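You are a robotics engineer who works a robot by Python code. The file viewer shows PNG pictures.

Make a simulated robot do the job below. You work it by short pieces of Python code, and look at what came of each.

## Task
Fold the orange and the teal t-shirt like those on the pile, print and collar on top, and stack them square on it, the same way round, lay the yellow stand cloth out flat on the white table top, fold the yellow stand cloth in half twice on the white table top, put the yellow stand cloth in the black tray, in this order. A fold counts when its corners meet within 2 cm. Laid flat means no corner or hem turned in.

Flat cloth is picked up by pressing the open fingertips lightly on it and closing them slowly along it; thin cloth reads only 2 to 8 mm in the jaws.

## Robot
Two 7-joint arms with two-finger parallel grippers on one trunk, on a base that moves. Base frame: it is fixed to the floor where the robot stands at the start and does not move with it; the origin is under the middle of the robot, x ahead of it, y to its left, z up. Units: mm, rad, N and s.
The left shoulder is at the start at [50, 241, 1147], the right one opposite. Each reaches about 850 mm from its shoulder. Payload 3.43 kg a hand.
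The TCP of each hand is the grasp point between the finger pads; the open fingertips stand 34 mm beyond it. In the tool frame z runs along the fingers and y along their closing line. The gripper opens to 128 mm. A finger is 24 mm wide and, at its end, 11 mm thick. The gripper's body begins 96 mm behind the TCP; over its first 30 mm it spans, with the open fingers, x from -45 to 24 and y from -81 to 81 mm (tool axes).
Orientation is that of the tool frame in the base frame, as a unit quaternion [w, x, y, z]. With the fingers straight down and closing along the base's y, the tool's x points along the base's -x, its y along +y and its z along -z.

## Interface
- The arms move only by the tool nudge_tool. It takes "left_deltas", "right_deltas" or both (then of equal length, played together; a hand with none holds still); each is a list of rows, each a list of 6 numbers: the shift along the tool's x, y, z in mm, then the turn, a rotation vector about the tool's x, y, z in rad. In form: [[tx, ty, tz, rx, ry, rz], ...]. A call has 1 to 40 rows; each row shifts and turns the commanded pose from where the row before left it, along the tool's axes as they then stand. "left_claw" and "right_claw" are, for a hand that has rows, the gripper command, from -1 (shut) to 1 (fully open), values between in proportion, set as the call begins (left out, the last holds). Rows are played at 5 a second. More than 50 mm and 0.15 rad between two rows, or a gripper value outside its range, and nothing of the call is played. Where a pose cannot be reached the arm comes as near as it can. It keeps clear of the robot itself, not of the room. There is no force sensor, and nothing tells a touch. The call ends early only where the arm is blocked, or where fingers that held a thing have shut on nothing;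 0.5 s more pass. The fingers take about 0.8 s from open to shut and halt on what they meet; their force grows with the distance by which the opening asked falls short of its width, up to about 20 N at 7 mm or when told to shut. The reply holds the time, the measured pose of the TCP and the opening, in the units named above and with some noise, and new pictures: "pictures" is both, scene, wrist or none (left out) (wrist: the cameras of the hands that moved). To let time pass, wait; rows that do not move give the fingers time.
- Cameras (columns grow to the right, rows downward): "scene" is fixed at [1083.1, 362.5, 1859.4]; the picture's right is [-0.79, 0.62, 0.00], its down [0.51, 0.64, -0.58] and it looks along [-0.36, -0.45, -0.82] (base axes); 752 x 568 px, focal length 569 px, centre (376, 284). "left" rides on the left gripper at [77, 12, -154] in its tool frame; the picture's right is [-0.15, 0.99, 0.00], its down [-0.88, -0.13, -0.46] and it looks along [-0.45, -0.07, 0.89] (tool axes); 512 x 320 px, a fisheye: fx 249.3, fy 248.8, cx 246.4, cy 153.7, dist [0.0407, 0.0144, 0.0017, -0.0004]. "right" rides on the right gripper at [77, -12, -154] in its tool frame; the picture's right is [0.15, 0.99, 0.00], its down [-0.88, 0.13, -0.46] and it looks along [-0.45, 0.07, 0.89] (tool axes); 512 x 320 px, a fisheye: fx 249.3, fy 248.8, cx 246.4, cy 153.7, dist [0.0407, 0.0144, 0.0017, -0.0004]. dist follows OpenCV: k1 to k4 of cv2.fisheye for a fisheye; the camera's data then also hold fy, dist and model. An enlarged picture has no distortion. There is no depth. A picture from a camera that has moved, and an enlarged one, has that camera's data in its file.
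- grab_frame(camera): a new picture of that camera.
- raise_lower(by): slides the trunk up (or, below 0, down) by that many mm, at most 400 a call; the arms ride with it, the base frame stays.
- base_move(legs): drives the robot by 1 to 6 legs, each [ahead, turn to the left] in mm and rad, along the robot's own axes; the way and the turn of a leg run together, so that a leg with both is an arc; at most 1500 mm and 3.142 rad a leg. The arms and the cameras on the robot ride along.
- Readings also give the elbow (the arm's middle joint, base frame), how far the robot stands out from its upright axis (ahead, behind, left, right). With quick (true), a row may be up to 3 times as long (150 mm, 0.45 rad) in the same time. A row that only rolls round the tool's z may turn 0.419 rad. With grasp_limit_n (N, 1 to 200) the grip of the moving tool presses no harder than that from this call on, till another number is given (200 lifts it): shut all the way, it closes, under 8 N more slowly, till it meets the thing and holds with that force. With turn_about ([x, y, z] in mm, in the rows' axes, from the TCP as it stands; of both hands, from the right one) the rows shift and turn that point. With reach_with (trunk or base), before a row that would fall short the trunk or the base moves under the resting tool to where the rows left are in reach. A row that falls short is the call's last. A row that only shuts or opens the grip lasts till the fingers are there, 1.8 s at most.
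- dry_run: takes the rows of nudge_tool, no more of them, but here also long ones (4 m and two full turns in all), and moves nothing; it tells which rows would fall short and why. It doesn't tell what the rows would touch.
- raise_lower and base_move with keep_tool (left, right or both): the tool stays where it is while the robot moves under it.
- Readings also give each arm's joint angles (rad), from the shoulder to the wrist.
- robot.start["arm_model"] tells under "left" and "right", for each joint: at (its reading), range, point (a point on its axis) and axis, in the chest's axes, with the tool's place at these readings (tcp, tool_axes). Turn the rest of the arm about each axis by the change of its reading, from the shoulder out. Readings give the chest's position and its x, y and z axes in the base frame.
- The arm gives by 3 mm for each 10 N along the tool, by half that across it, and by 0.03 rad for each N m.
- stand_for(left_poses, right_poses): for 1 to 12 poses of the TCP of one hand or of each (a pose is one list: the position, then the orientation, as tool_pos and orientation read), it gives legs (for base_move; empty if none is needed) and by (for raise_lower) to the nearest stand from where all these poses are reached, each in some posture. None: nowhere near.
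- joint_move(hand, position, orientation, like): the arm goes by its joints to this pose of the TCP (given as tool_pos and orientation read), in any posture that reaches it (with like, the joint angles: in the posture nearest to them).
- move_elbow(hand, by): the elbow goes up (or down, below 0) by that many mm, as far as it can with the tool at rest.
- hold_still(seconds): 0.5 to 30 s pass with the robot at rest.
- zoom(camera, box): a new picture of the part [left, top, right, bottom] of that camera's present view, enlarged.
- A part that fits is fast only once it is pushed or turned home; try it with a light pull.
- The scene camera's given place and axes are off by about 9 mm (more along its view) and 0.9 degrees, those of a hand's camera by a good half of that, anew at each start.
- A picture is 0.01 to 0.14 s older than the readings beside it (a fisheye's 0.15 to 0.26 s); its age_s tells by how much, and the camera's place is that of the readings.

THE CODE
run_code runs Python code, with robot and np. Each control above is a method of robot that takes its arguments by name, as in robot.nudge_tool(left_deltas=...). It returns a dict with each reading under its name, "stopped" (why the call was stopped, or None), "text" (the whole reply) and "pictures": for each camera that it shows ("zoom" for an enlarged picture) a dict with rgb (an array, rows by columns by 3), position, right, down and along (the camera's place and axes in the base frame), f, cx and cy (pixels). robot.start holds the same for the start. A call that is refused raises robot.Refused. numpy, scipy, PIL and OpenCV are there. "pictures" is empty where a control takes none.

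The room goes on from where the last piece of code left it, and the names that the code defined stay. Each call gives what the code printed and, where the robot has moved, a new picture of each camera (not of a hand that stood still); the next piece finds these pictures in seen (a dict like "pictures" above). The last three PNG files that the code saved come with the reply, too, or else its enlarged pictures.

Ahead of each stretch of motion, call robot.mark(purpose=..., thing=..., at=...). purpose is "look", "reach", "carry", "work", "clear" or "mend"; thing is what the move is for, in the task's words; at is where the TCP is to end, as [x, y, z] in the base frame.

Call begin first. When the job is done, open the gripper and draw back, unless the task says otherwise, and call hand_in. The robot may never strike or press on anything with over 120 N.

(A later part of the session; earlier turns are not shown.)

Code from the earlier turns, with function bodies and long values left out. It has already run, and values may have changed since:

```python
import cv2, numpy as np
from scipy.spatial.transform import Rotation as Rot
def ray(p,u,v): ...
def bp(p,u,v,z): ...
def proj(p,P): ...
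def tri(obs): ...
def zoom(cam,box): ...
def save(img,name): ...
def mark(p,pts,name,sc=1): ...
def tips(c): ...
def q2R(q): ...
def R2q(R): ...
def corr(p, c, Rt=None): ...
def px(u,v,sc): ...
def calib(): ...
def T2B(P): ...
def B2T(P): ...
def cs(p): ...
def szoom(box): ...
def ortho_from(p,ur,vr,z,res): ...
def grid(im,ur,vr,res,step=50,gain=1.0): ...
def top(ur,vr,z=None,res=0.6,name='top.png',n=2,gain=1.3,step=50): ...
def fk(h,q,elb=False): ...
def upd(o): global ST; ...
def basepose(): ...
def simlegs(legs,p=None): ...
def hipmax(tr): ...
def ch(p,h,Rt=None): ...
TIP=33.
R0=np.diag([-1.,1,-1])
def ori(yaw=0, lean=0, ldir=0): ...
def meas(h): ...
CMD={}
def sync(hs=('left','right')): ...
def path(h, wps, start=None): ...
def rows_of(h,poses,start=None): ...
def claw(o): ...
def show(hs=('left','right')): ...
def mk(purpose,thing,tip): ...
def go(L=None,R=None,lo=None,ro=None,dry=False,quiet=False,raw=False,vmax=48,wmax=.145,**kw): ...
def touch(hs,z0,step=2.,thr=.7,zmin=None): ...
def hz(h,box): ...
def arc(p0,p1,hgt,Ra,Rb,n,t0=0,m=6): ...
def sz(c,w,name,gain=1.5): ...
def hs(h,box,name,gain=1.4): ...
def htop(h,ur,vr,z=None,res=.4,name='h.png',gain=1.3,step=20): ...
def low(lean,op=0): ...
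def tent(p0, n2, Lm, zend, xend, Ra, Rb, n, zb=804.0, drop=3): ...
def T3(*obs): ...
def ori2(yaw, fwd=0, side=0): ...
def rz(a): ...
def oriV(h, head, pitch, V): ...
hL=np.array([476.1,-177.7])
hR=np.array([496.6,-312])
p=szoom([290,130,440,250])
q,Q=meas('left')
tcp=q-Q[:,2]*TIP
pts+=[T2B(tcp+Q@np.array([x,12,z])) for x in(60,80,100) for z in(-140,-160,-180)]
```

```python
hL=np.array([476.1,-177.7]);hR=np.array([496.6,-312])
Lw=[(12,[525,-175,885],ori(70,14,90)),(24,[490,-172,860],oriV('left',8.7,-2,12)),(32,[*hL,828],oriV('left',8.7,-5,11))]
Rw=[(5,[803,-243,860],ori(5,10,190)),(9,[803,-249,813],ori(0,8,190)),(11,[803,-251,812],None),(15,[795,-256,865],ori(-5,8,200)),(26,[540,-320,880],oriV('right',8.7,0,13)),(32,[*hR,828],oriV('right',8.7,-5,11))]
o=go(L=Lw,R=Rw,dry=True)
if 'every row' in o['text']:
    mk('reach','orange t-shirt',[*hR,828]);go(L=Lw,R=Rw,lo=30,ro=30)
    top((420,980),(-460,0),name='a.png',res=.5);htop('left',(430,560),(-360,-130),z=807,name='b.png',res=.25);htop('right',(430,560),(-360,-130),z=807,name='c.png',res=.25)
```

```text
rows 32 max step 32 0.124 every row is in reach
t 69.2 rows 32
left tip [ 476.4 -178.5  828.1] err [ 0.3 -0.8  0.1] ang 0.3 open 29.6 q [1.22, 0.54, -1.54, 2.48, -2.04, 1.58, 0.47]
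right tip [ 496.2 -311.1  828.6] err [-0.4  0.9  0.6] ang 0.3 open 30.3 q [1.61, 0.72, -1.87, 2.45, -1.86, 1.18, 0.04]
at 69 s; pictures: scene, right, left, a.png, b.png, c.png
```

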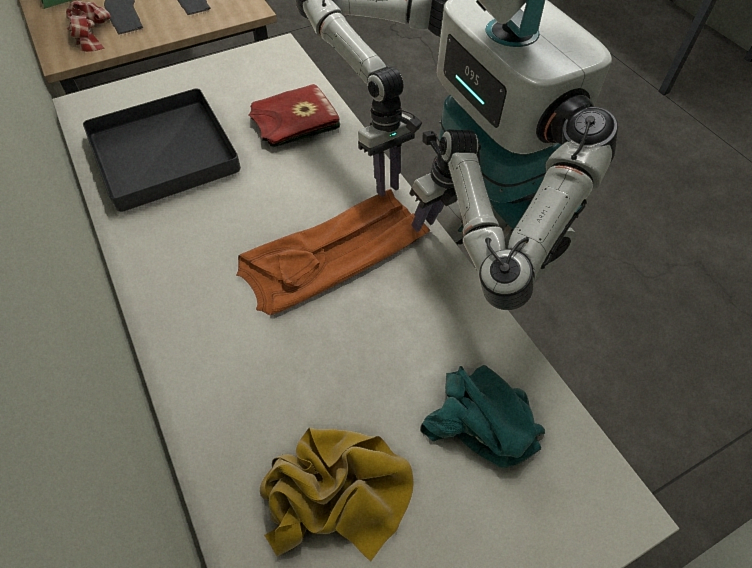

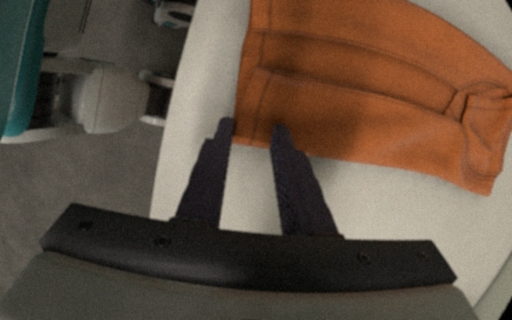

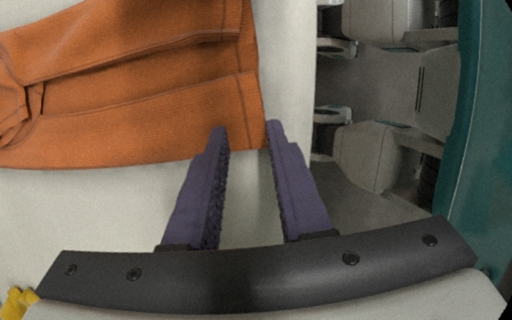

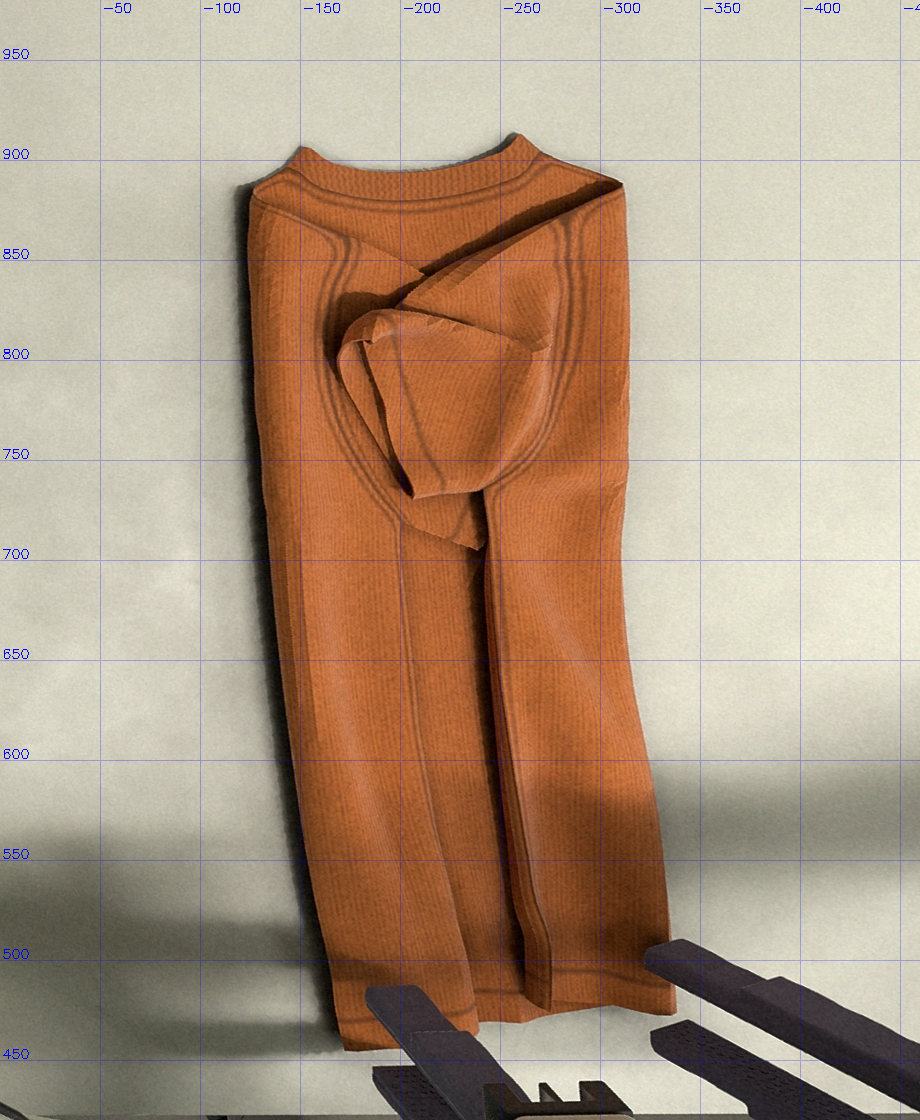

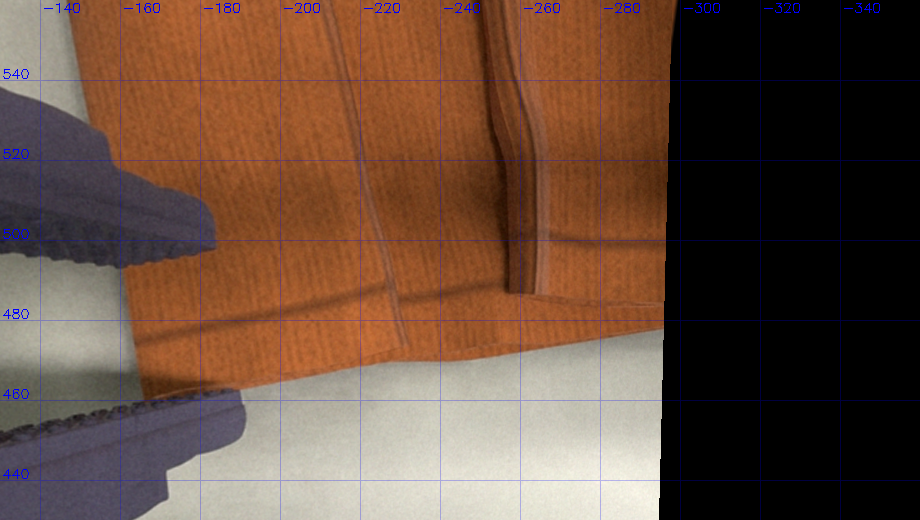

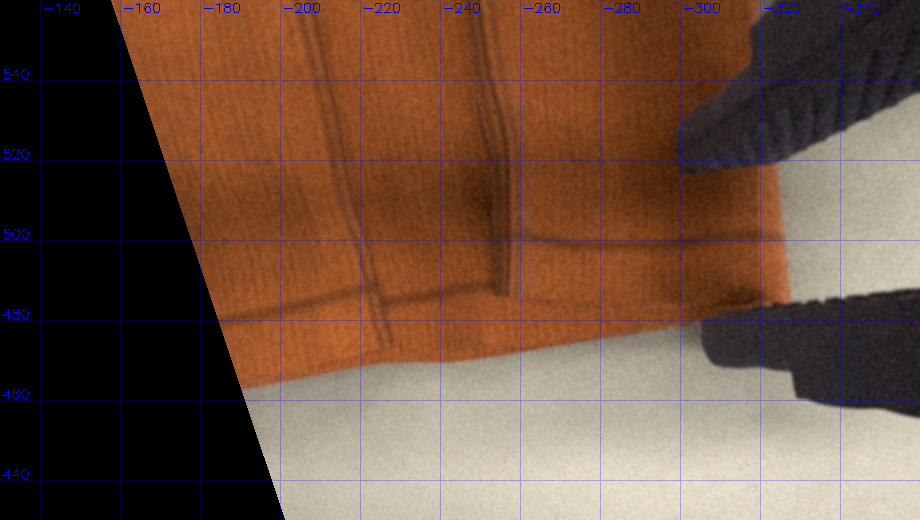

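```python
sync()
hL=np.array([477.5,-181.5]);hR=np.array([495.8,-309])
go(L=[(4,[*hL,805],oriV('left',8.7,-5.5,11))],R=[(4,[*hR,805],oriV('right',8.7,-5.5,11))])
if min(meas(h)[0][2]-CMD[h][0][2] for h in CMD)>.7:
    go(L=[(1,None,None)],R=[(1,None,None)],lo=0,ro=0,grasp_limit_n=6)
hs('left',[190,80,310,200],'a.png');hs('right',[190,80,310,200],'b.png');sz([490,-240,810],125,'c.png');
```

```text
t 70.5 rows 4
left tip [ 476.7 -181.1  805.3] err [-0.8  0.4  0.3] ang 0.5 open 29.6 q [1.18, 0.53, -1.59, 2.44, -2.13, 1.56, 0.46]
right tip [ 495.8 -309.6  805.6] err [-0.  -0.6  0.6] ang 0.3 open 20.7 q [1.55, 0.7, -1.91, 2.43, -1.96, 1.17, 0.06]
at 71 s; pictures: scene, right, left, a.png, b.png, c.png
```

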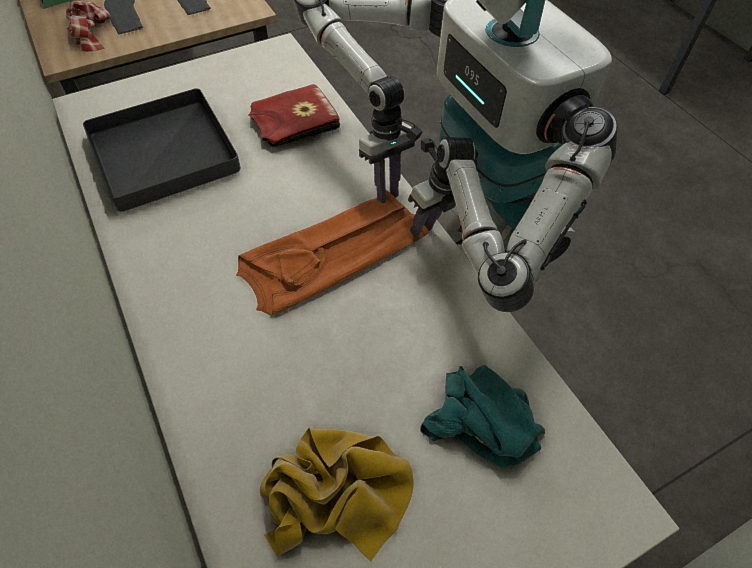

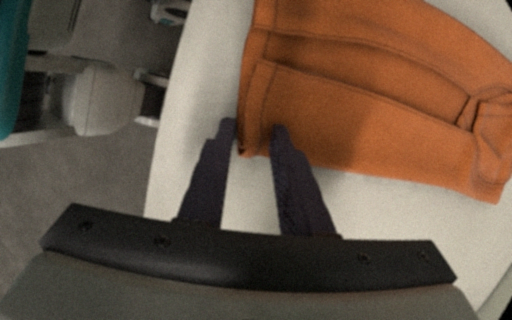

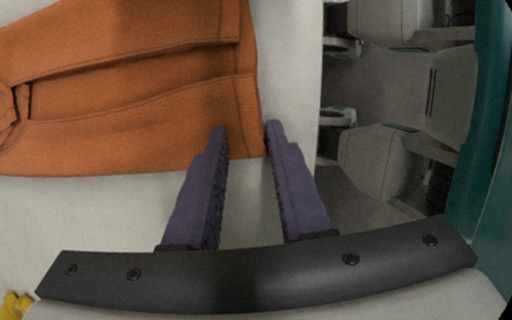

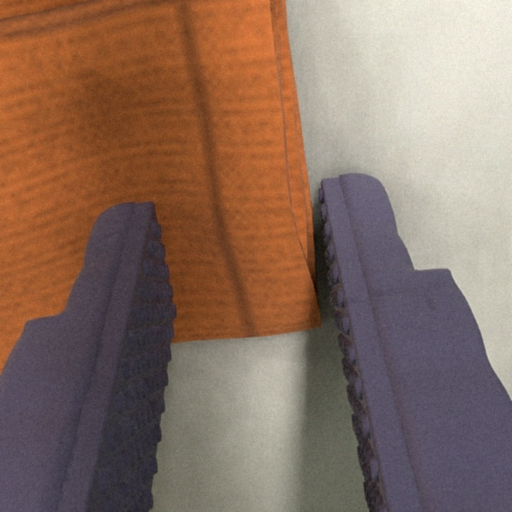

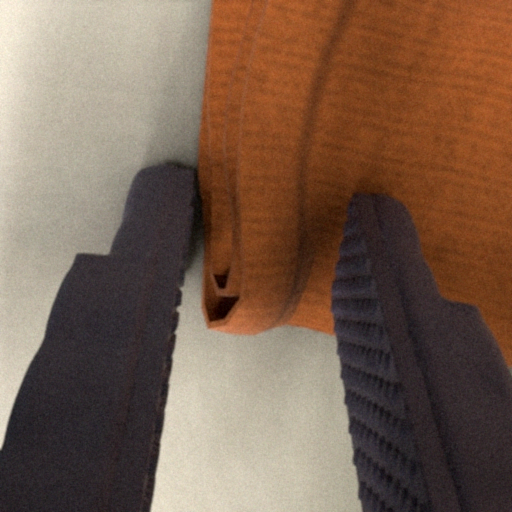

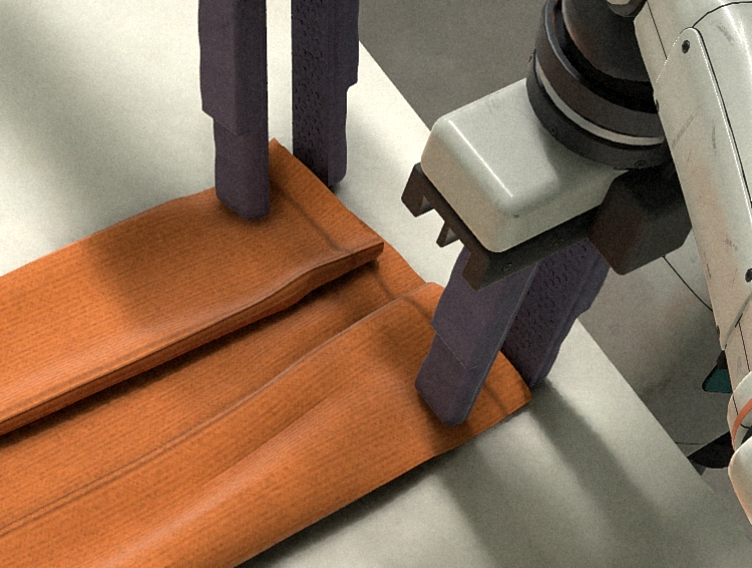

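```python
go(L=[(1,[*hL,803.8],None)],R=[(1,[*hR,804],None)])
go(L=[(1,None,None)],R=[(1,None,None)],lo=0,ro=0,grasp_limit_n=6)
hs('left',[190,80,310,200],'a.png');hs('right',[190,80,310,200],'b.png');sz([490,-240,810],125,'c.png');
```

```text
t 71.1 rows 1
left tip [ 477.  -181.2  805.3] err [-0.5  0.3  1.5] ang 0.4 open 29.6 q [1.18, 0.53, -1.59, 2.44, -2.13, 1.56, 0.46]
right tip [ 496.8 -309.5  805.9] err [ 1.  -0.5  1.9] ang 0.3 open 28.9 q [1.56, 0.7, -1.91, 2.43, -1.95, 1.17, 0.06]
t 73.5 rows 1
left tip [ 477.3 -181.3  805.3] err [-0.2  0.2  1.5] ang 0.3 open 4.1 q [1.17, 0.53, -1.6, 2.45, -2.14, 1.56, 0.47]
right tip [ 496.3 -308.8  806. ] err [0.5 0.2 2. ] ang 0.1 open 5.8 q [1.55, 0.7, -1.91, 2.43, -1.96, 1.17, 0.06]
at 74 s; pictures: scene, right, left, a.png, b.png, c.png
```

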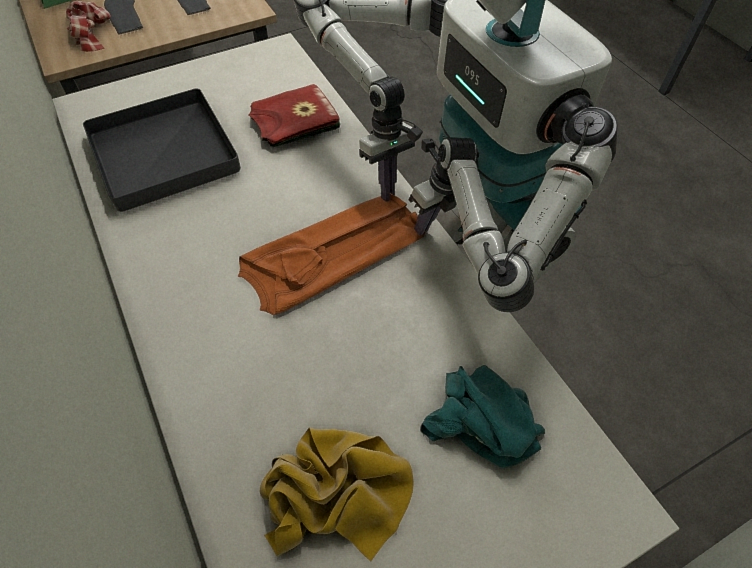

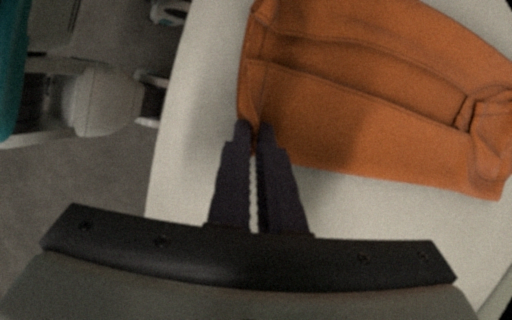

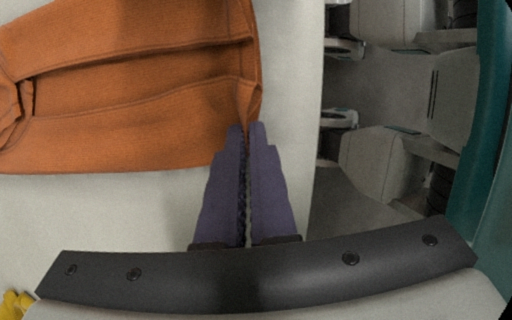

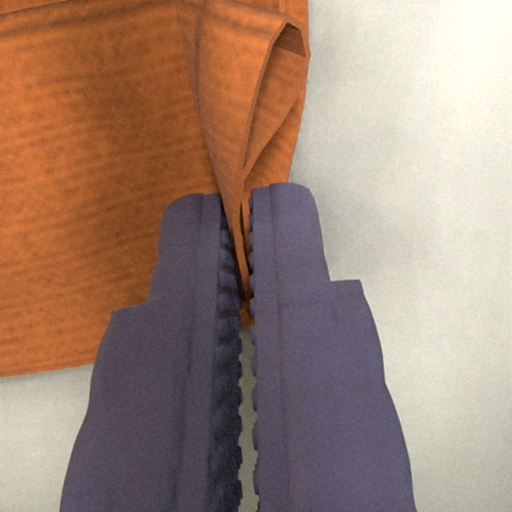

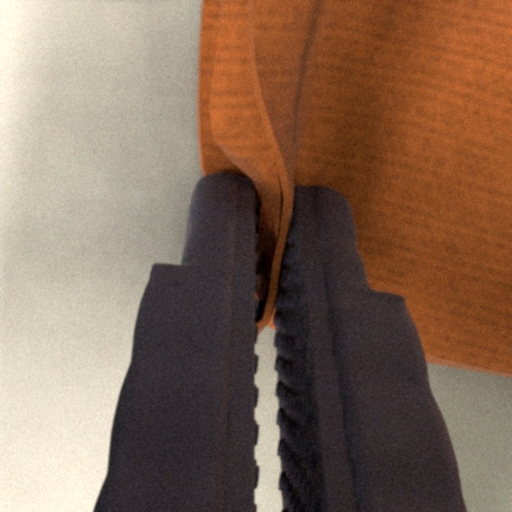

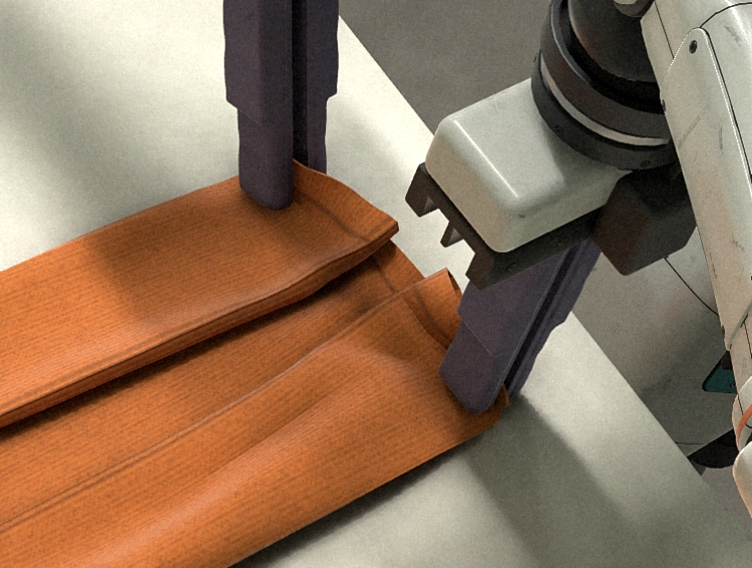

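```python
Lw=[(4,[486,-176,835],oriV('left',7,0,11)),(10,[512,-163,925],oriV('left',4,2,11)),(18,[520,-155,1020],oriV('left',2,0,11))]
Rw=[(4,[498,-307,835],oriV('right',7,0,11)),(10,[518,-298,925],oriV('right',4,2,11)),(18,[524,-291,1020],oriV('right',2,0,11))]
o=go(L=Lw,R=Rw,dry=True)
if 'every row' in o['text']:
    mk('work','orange t-shirt',[520,-155,1020]);go(L=Lw,R=Rw,grasp_limit_n=15)
    top((420,980),(-460,0),name='a.png',res=.5);sz([620,-230,900],220,'b.png');
```

```text
rows 18 max step 18 0.025 every row is in reach
t 78.3 rows 18
left tip [ 519.6 -155.4 1020.3] err [-0.4 -0.4  0.3] ang 0.4 open 3.1 q [1.62, 0.59, -1.1, 2.22, -1.25, 1.75, 0.16]
right tip [ 524.3 -291.4 1020.1] err [ 0.3 -0.4  0.1] ang 0.4 open 4.1 q [1.98, 0.65, -1.49, 2.17, -1.1, 1.47, -0.05]
at 79 s; pictures: scene, right, left, a.png, b.png
```

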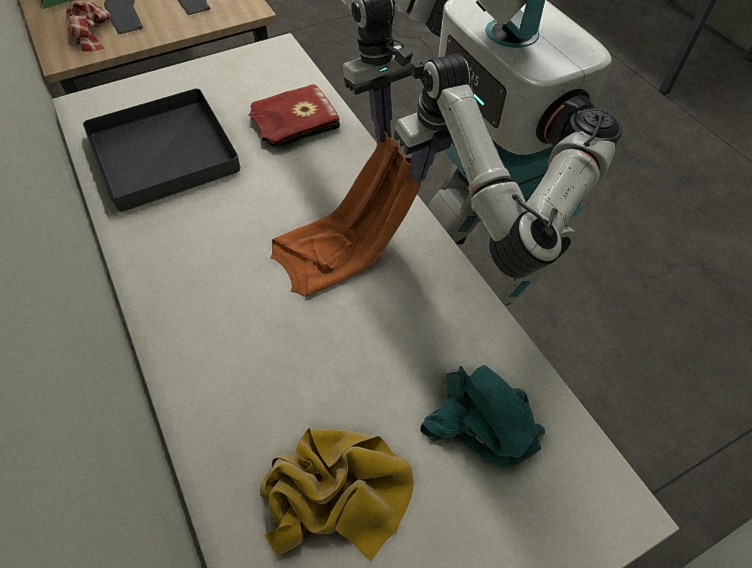

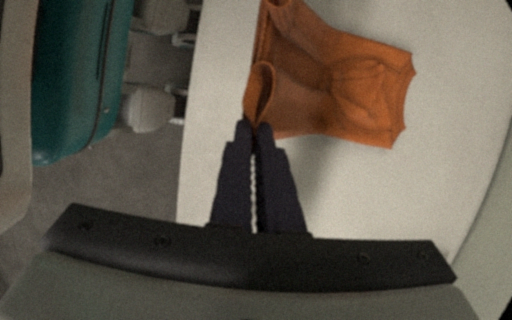

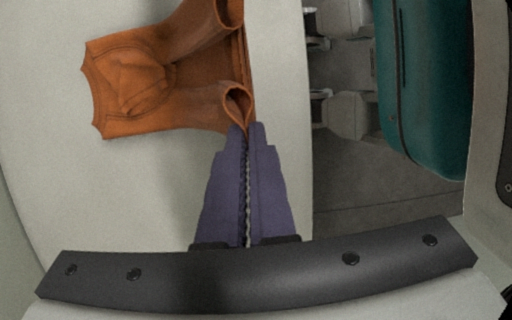

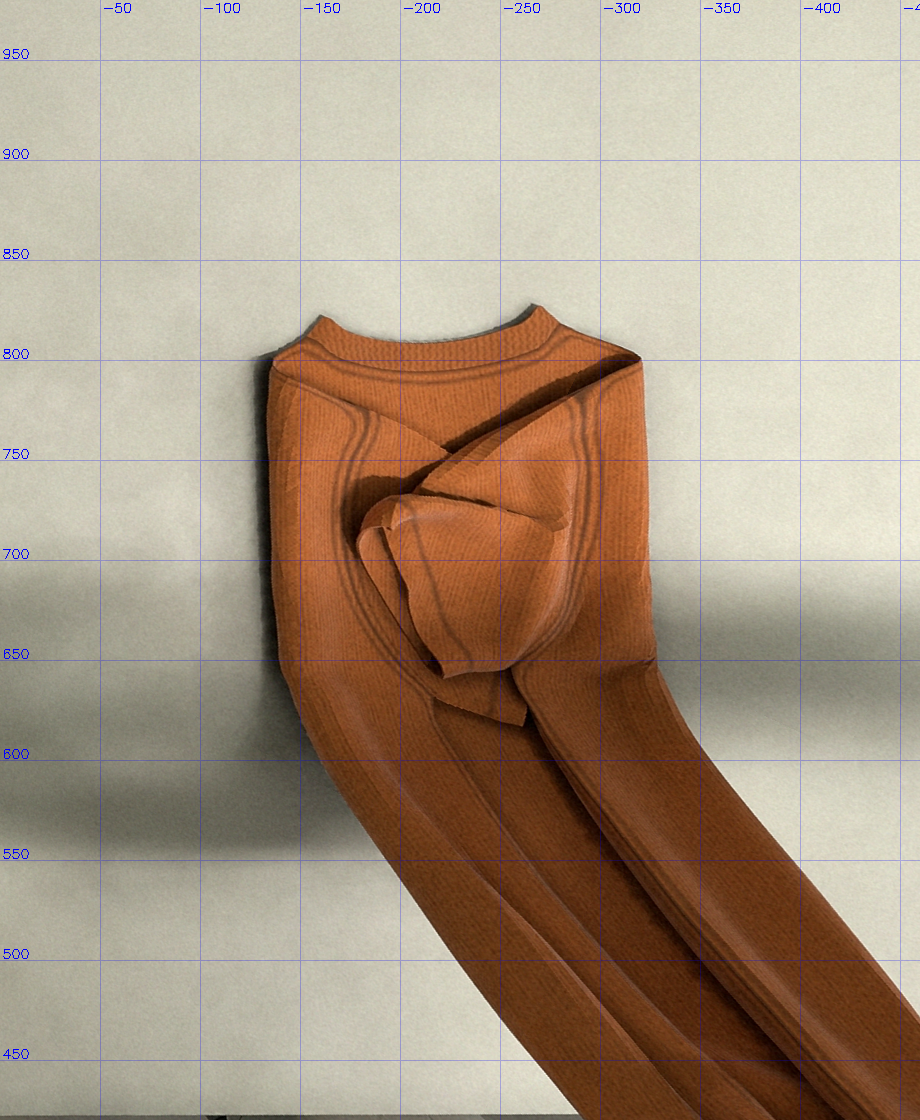

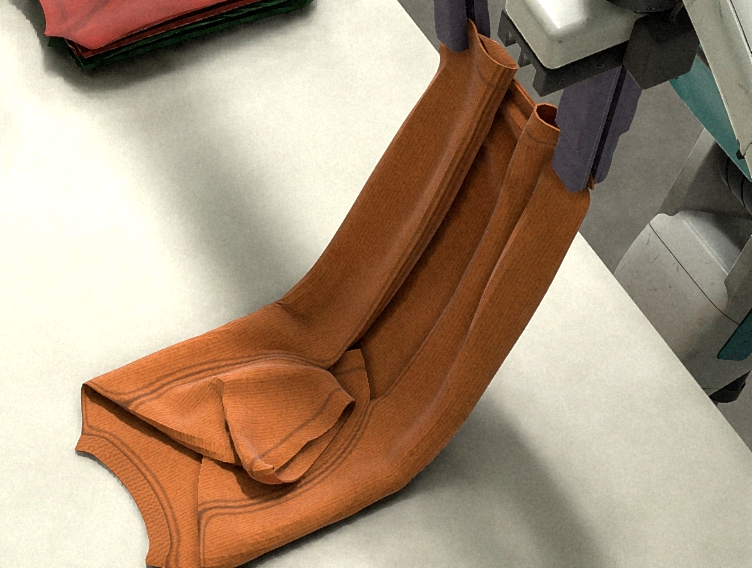

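```python
def pair(u,v,z,head,pitch,V=11,half=68):
    d=np.array([-np.sin(np.radians(head)),np.cos(np.radians(head)),0])*half;c=np.array([u,v,z],float)
    return (c+d,oriV('left',head,pitch,V)),(c-d,oriV('right',head,pitch,V))
def both(wps,**k):
    L=[];R=[]
    for t,*a in wps:
        l_,r_=pair(*a,**k);L.append((t,*l_));R.append((t,*r_))
    return dict(L=L,R=R)
W=both([(6,590,-231,992,2,5),(12,680,-229,908,2,14),(19,763,-226.5,828,2,18)])
o=go(**W,dry=True)
if 'every row' in o['text']:
    mk('work','orange t-shirt',W['L'][-1][1]);go(**W)
    top((500,900),(-400,-60),name='a.png',res=.4,z=812,step=20);htop('left',(560,860),(-340,-100),z=812,name='b.png',res=.35);htop('right',(560,860),(-340,-100),z=812,name='c.png',res=.35)
```

```text
rows 19 max step 23 0.026 every row is in reach
t 82.8 rows 19
left tip [ 760.2 -158.5  827.7] err [-0.4  0.1 -0.3] ang 0.1 open 3.1 q [1.38, 0.13, -1.35, 0.69, -1.51, 1.7, -0.94]
right tip [ 765.3 -294.5  827.2] err [-0.1 -0.  -0.8] ang 0.4 open 4.1 q [1.48, 0.04, -1.68, 0.51, -1.21, 1.65, -1.11]
at 83 s; pictures: scene, right, left, a.png, b.png, c.png
```

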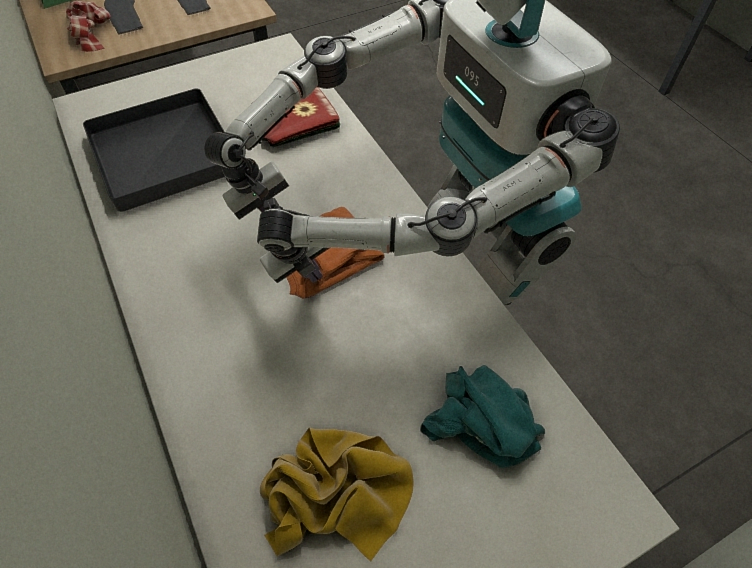

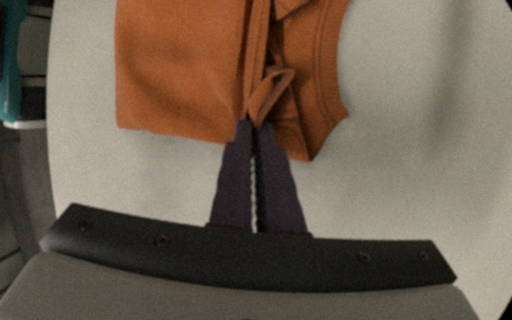

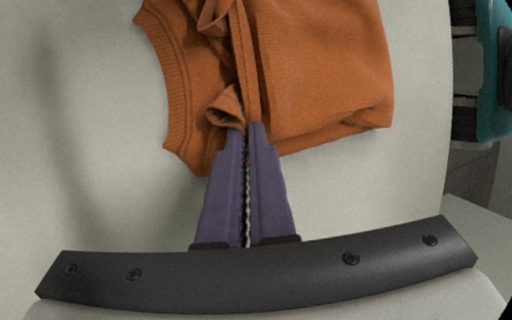

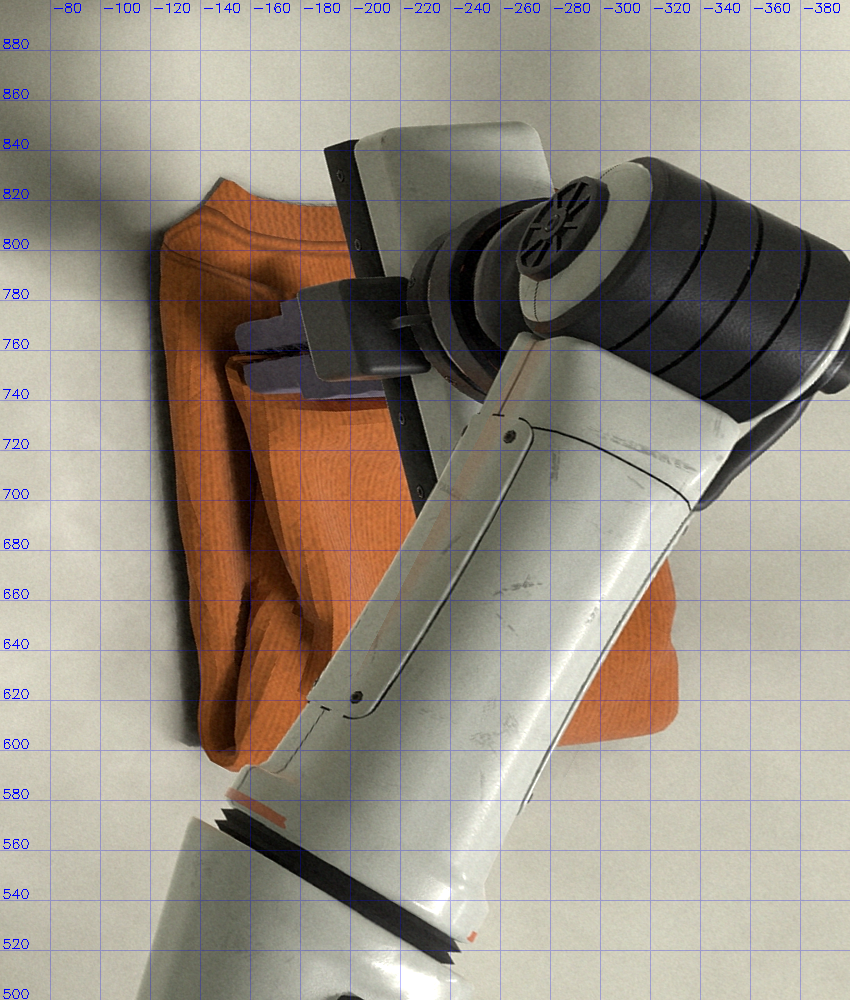

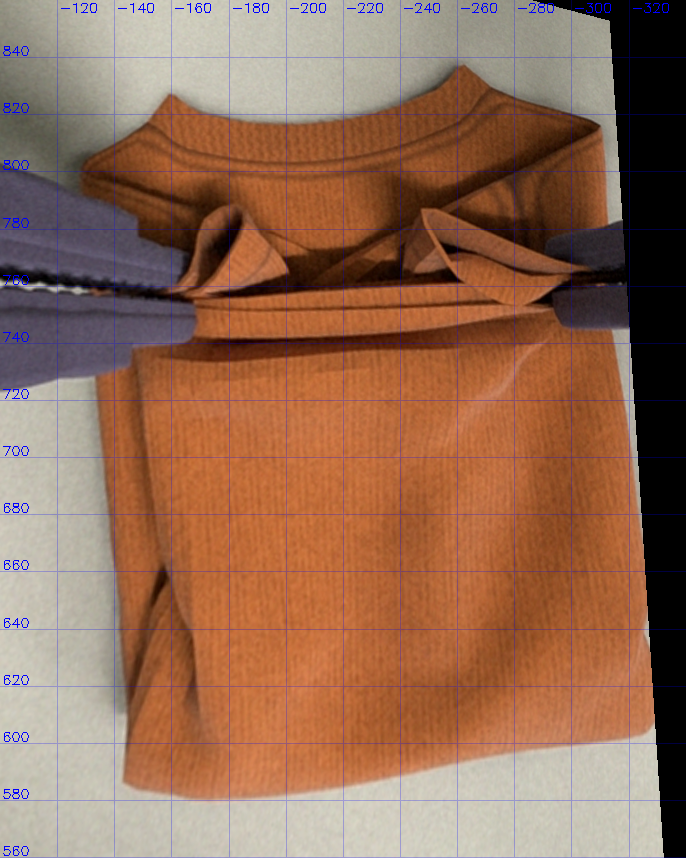

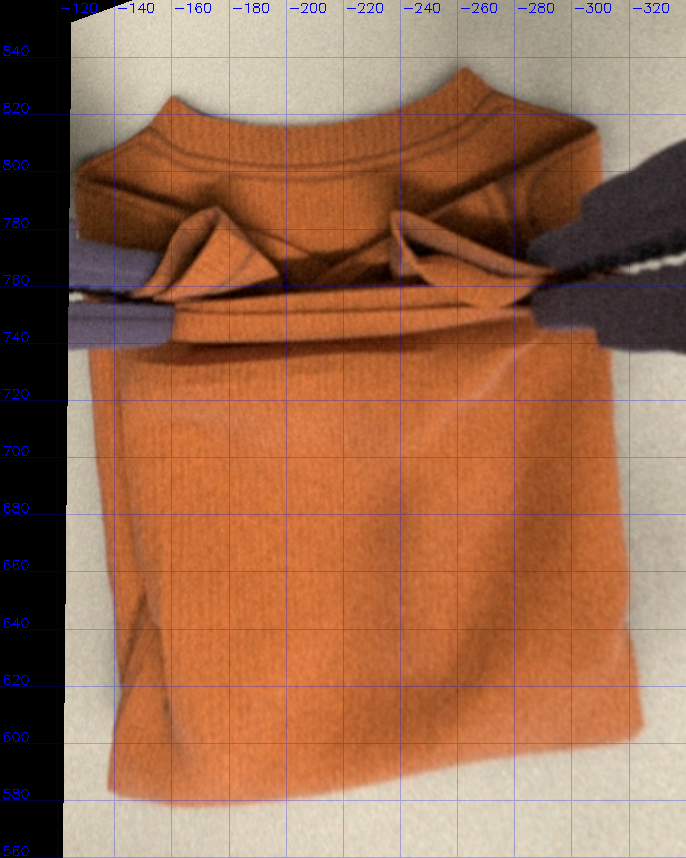

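```python
W=both([(6,702,-224,918,4.5,14),(14,790,-218.5,830,4.5,12)])
o=go(**W,dry=True)
if 'every row' in o['text']:
    go(**W)
    htop('left',(560,860),(-340,-100),z=812,name='b.png',res=.35);htop('right',(560,860),(-340,-100),z=812,name='c.png',res=.35)
```

```text
rows 14 max step 27 0.014 every row is in reach
t 86.0 rows 14
left tip [ 784.8 -150.5  829. ] err [ 0.1  0.2 -1. ] ang 0.2 open 3.1 q [1.38, 0.18, -1.35, 0.77, -1.56, 1.61, -0.9]
right tip [ 794.9 -286.5  829. ] err [-0.5 -0.2 -1. ] ang 0.2 open 4.1 q [1.49, -0.03, -1.69, 0.4, -1.24, 1.59, -1.22]
at 86 s; pictures: scene, right, left, b.png, c.png
```

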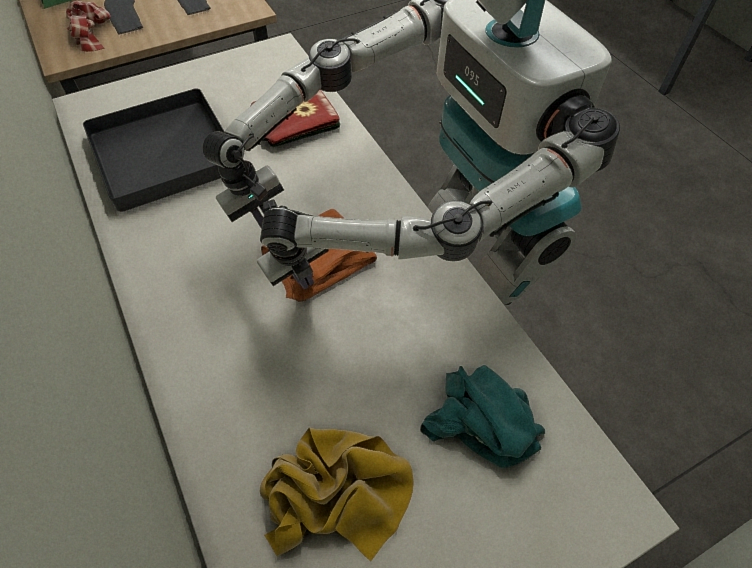

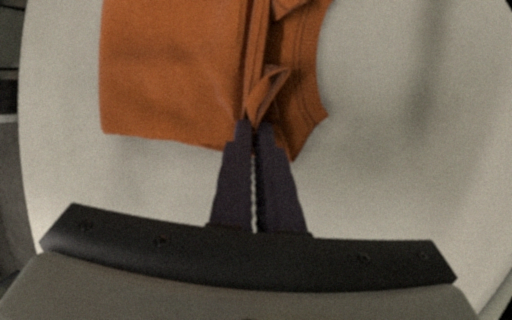

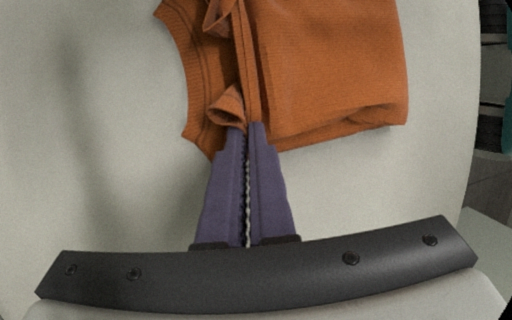

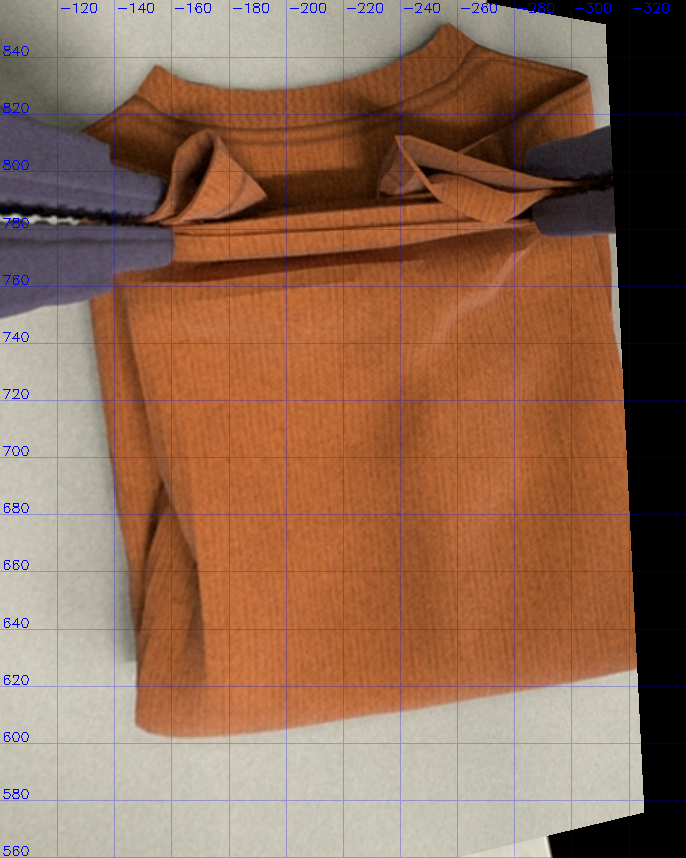

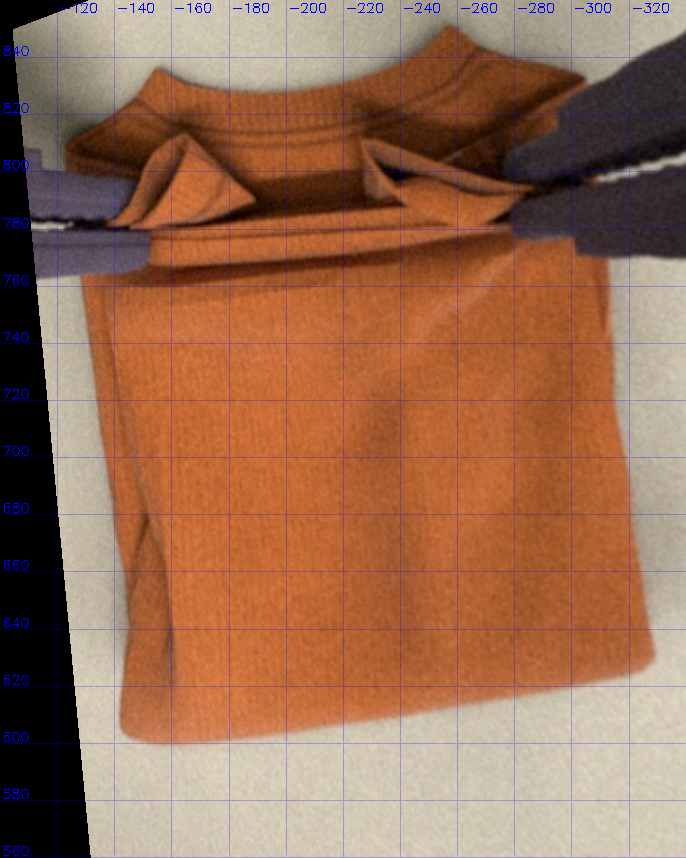

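```python
W=both([(6,700,-224,925,5,10),(12,600,-231,1005,4,4),(18,518,-232,1020,2,0)])
mk('mend','orange t-shirt',W['L'][-1][1]);go(**W)
top((600,900),(-400,-60),name='a.png',res=.4,step=20);sz([620,-230,900],220,'b.png');
```

```text
t 90.0 rows 18
left tip [ 515.9 -164.8 1019.6] err [ 0.3 -0.8 -0.4] ang 0.5 open 3.1 q [1.62, 0.56, -1.1, 2.21, -1.26, 1.75, 0.19]
right tip [ 521.1 -299.9 1019.4] err [ 0.7  0.1 -0.6] ang 0.5 open 4.1 q [1.99, 0.68, -1.5, 2.2, -1.09, 1.46, -0.07]
at 90 s; pictures: scene, right, left, a.png, b.png
```

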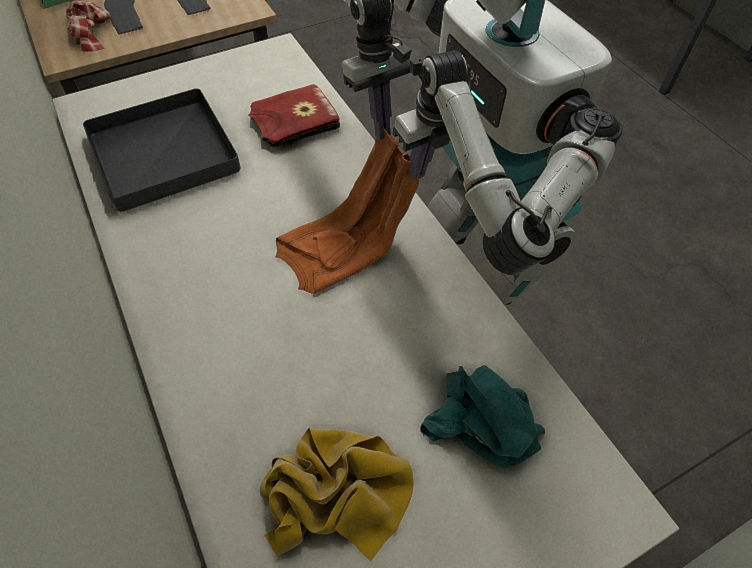

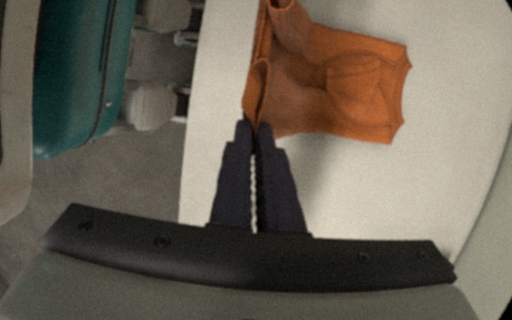

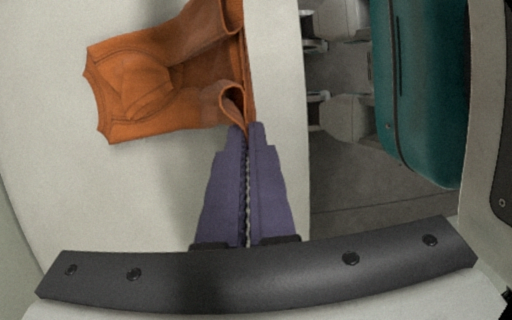

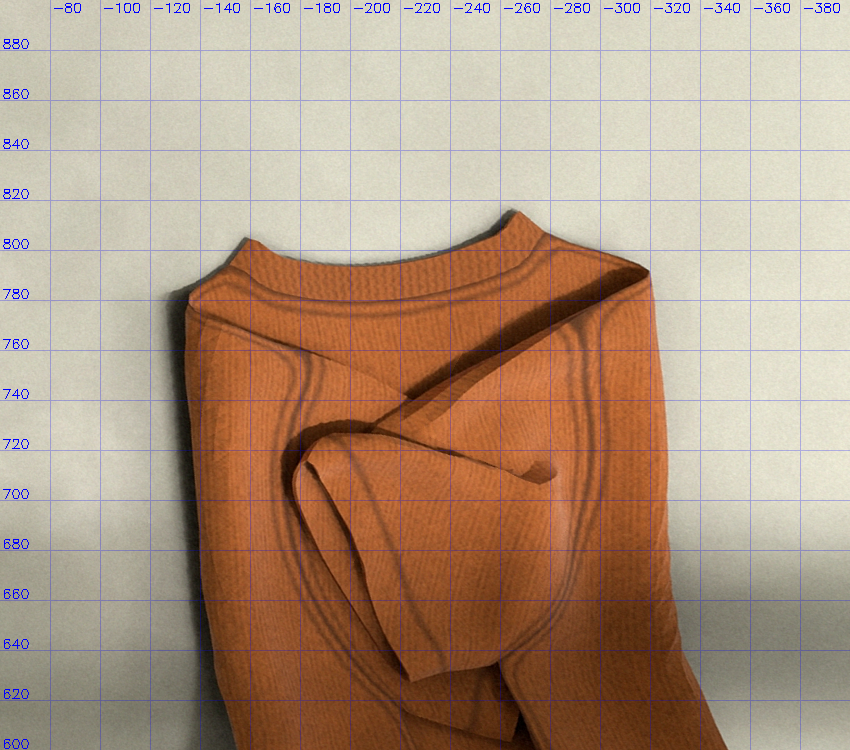

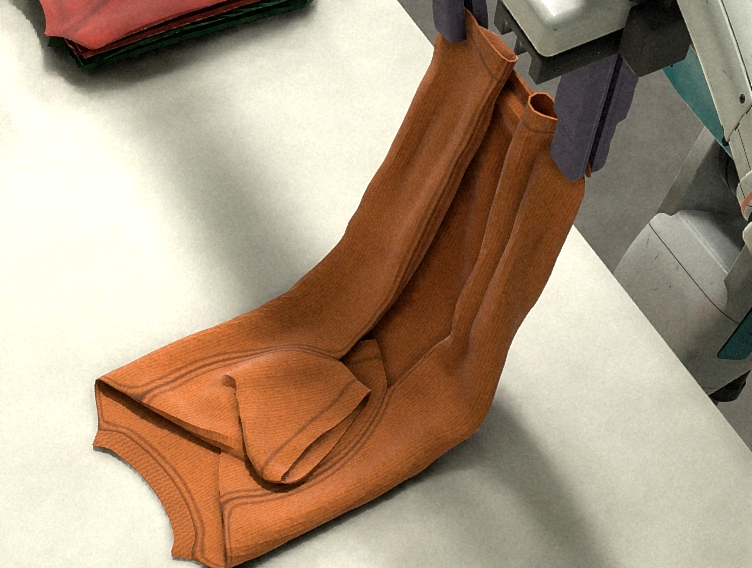

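```python
vv=lambda u:-224.5-(787.5-u)*np.tan(np.radians(4))
W=both([(6,605,vv(605),1006,4,6),(12,688,vv(688),919,4,14),(19,768,vv(768)+1,829,4,18)])
o=go(**W,dry=True)
if 'every row' in o['text']:
    mk('work','orange t-shirt',W['L'][-1][1]);go(**W)
    htop('left',(560,860),(-340,-100),z=812,name='b.png',res=.35);htop('right',(560,860),(-340,-100),z=812,name='c.png',res=.35)
```

```text
rows 19 max step 23 0.023 every row is in reach
t 94.6 rows 19
left tip [ 762.4 -156.5  828. ] err [-0.8  0.5 -1. ] ang 0.3 open 3.1 q [1.38, 0.14, -1.37, 0.7, -1.49, 1.68, -0.91]
right tip [ 772.  -292.6  827.5] err [-0.8  0.1 -1.5] ang 0.4 open 4.1 q [1.48, -0.05, -1.71, 0.35, -1.2, 1.67, -1.22]
at 95 s; pictures: scene, right, left, b.png, c.png
```

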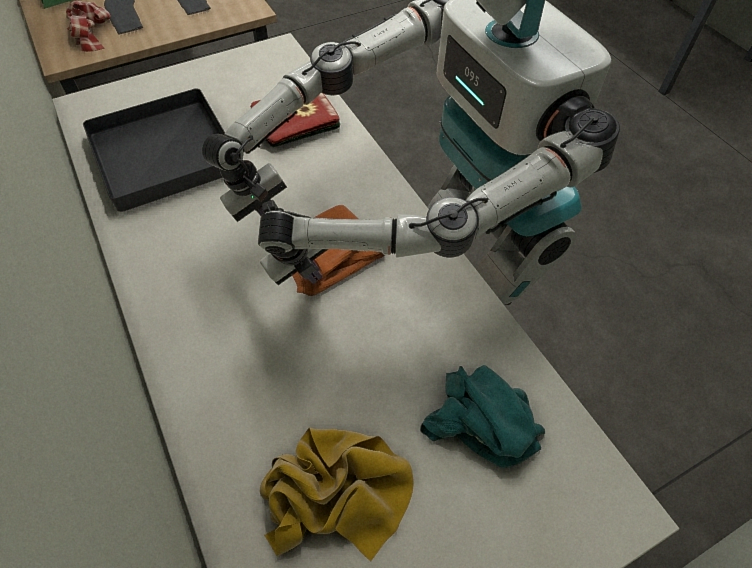

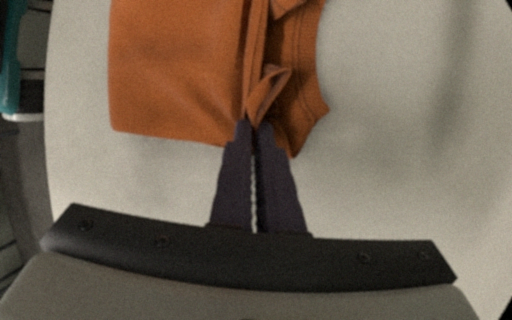

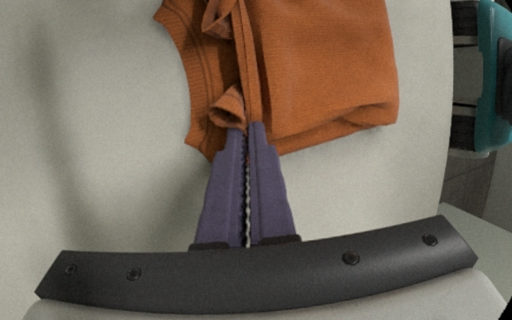

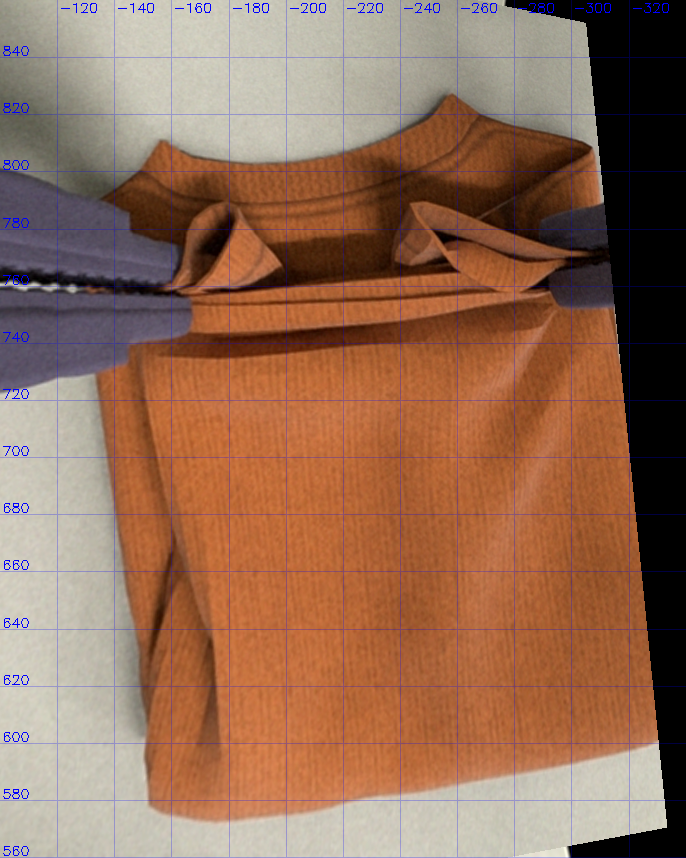

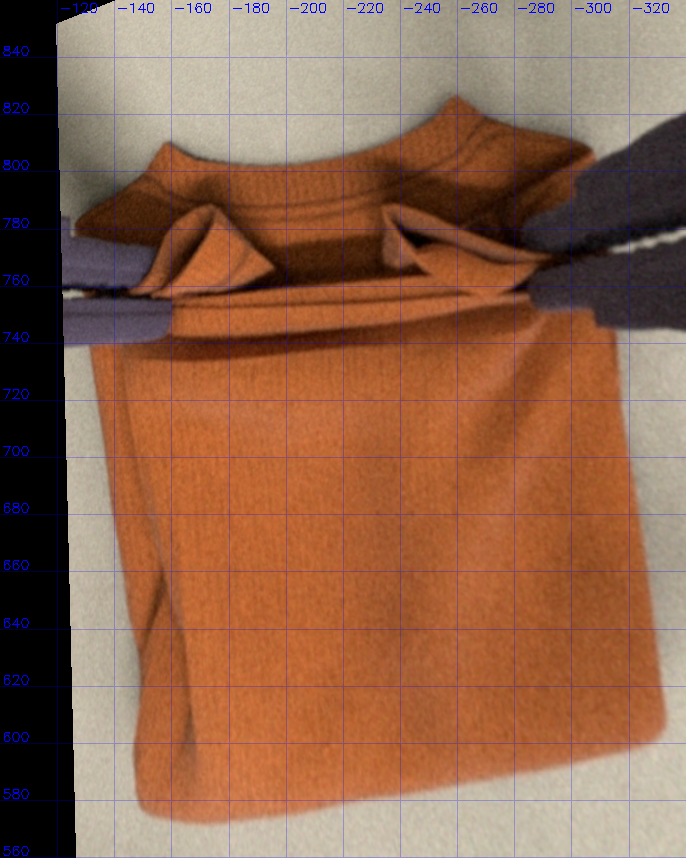

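```python
W=both([(3,769,vv(768)+1,829,4,18),(7,782,vv(768)+2,845,4,12),(10,784,vv(768)+2,875,4,6)])
W['L'].append((18,[690,-60,930],oriV('left',-10,0,11)));W['R'].append((18,[720,-340,930],oriV('right',10,0,8)))
o=go(**W,dry=True)
if 'every row' in o['text']:
    mk('clear','orange t-shirt',W['L'][-1][1]);go(**W,lo=26,ro=26,grasp_limit_n=200)
    sz([720,-220,810],140,'a.png');htop('left',(560,860),(-360,-100),z=812,name='b.png',res=.35);htop('right',(560,860),(-360,-100),z=812,name='c.png',res=.35)
```

```text
rows 18 max step 26 0.035 every row is in reach
t 99.3 rows 18
left tip [689.2 -59.8 929.3] err [-0.8  0.2 -0.7] ang 0.4 open 26.2 q [1.46, 0.75, -1.28, 1.7, -1.48, 1.67, -0.8]
right tip [ 720.4 -340.2  928.5] err [ 0.4 -0.2 -1.5] ang 0.3 open 26.2 q [1.77, 0.54, -1.71, 1.5, -1.29, 1.45, -0.8]
at 99 s; pictures: scene, right, left, a.png, b.png, c.png
```

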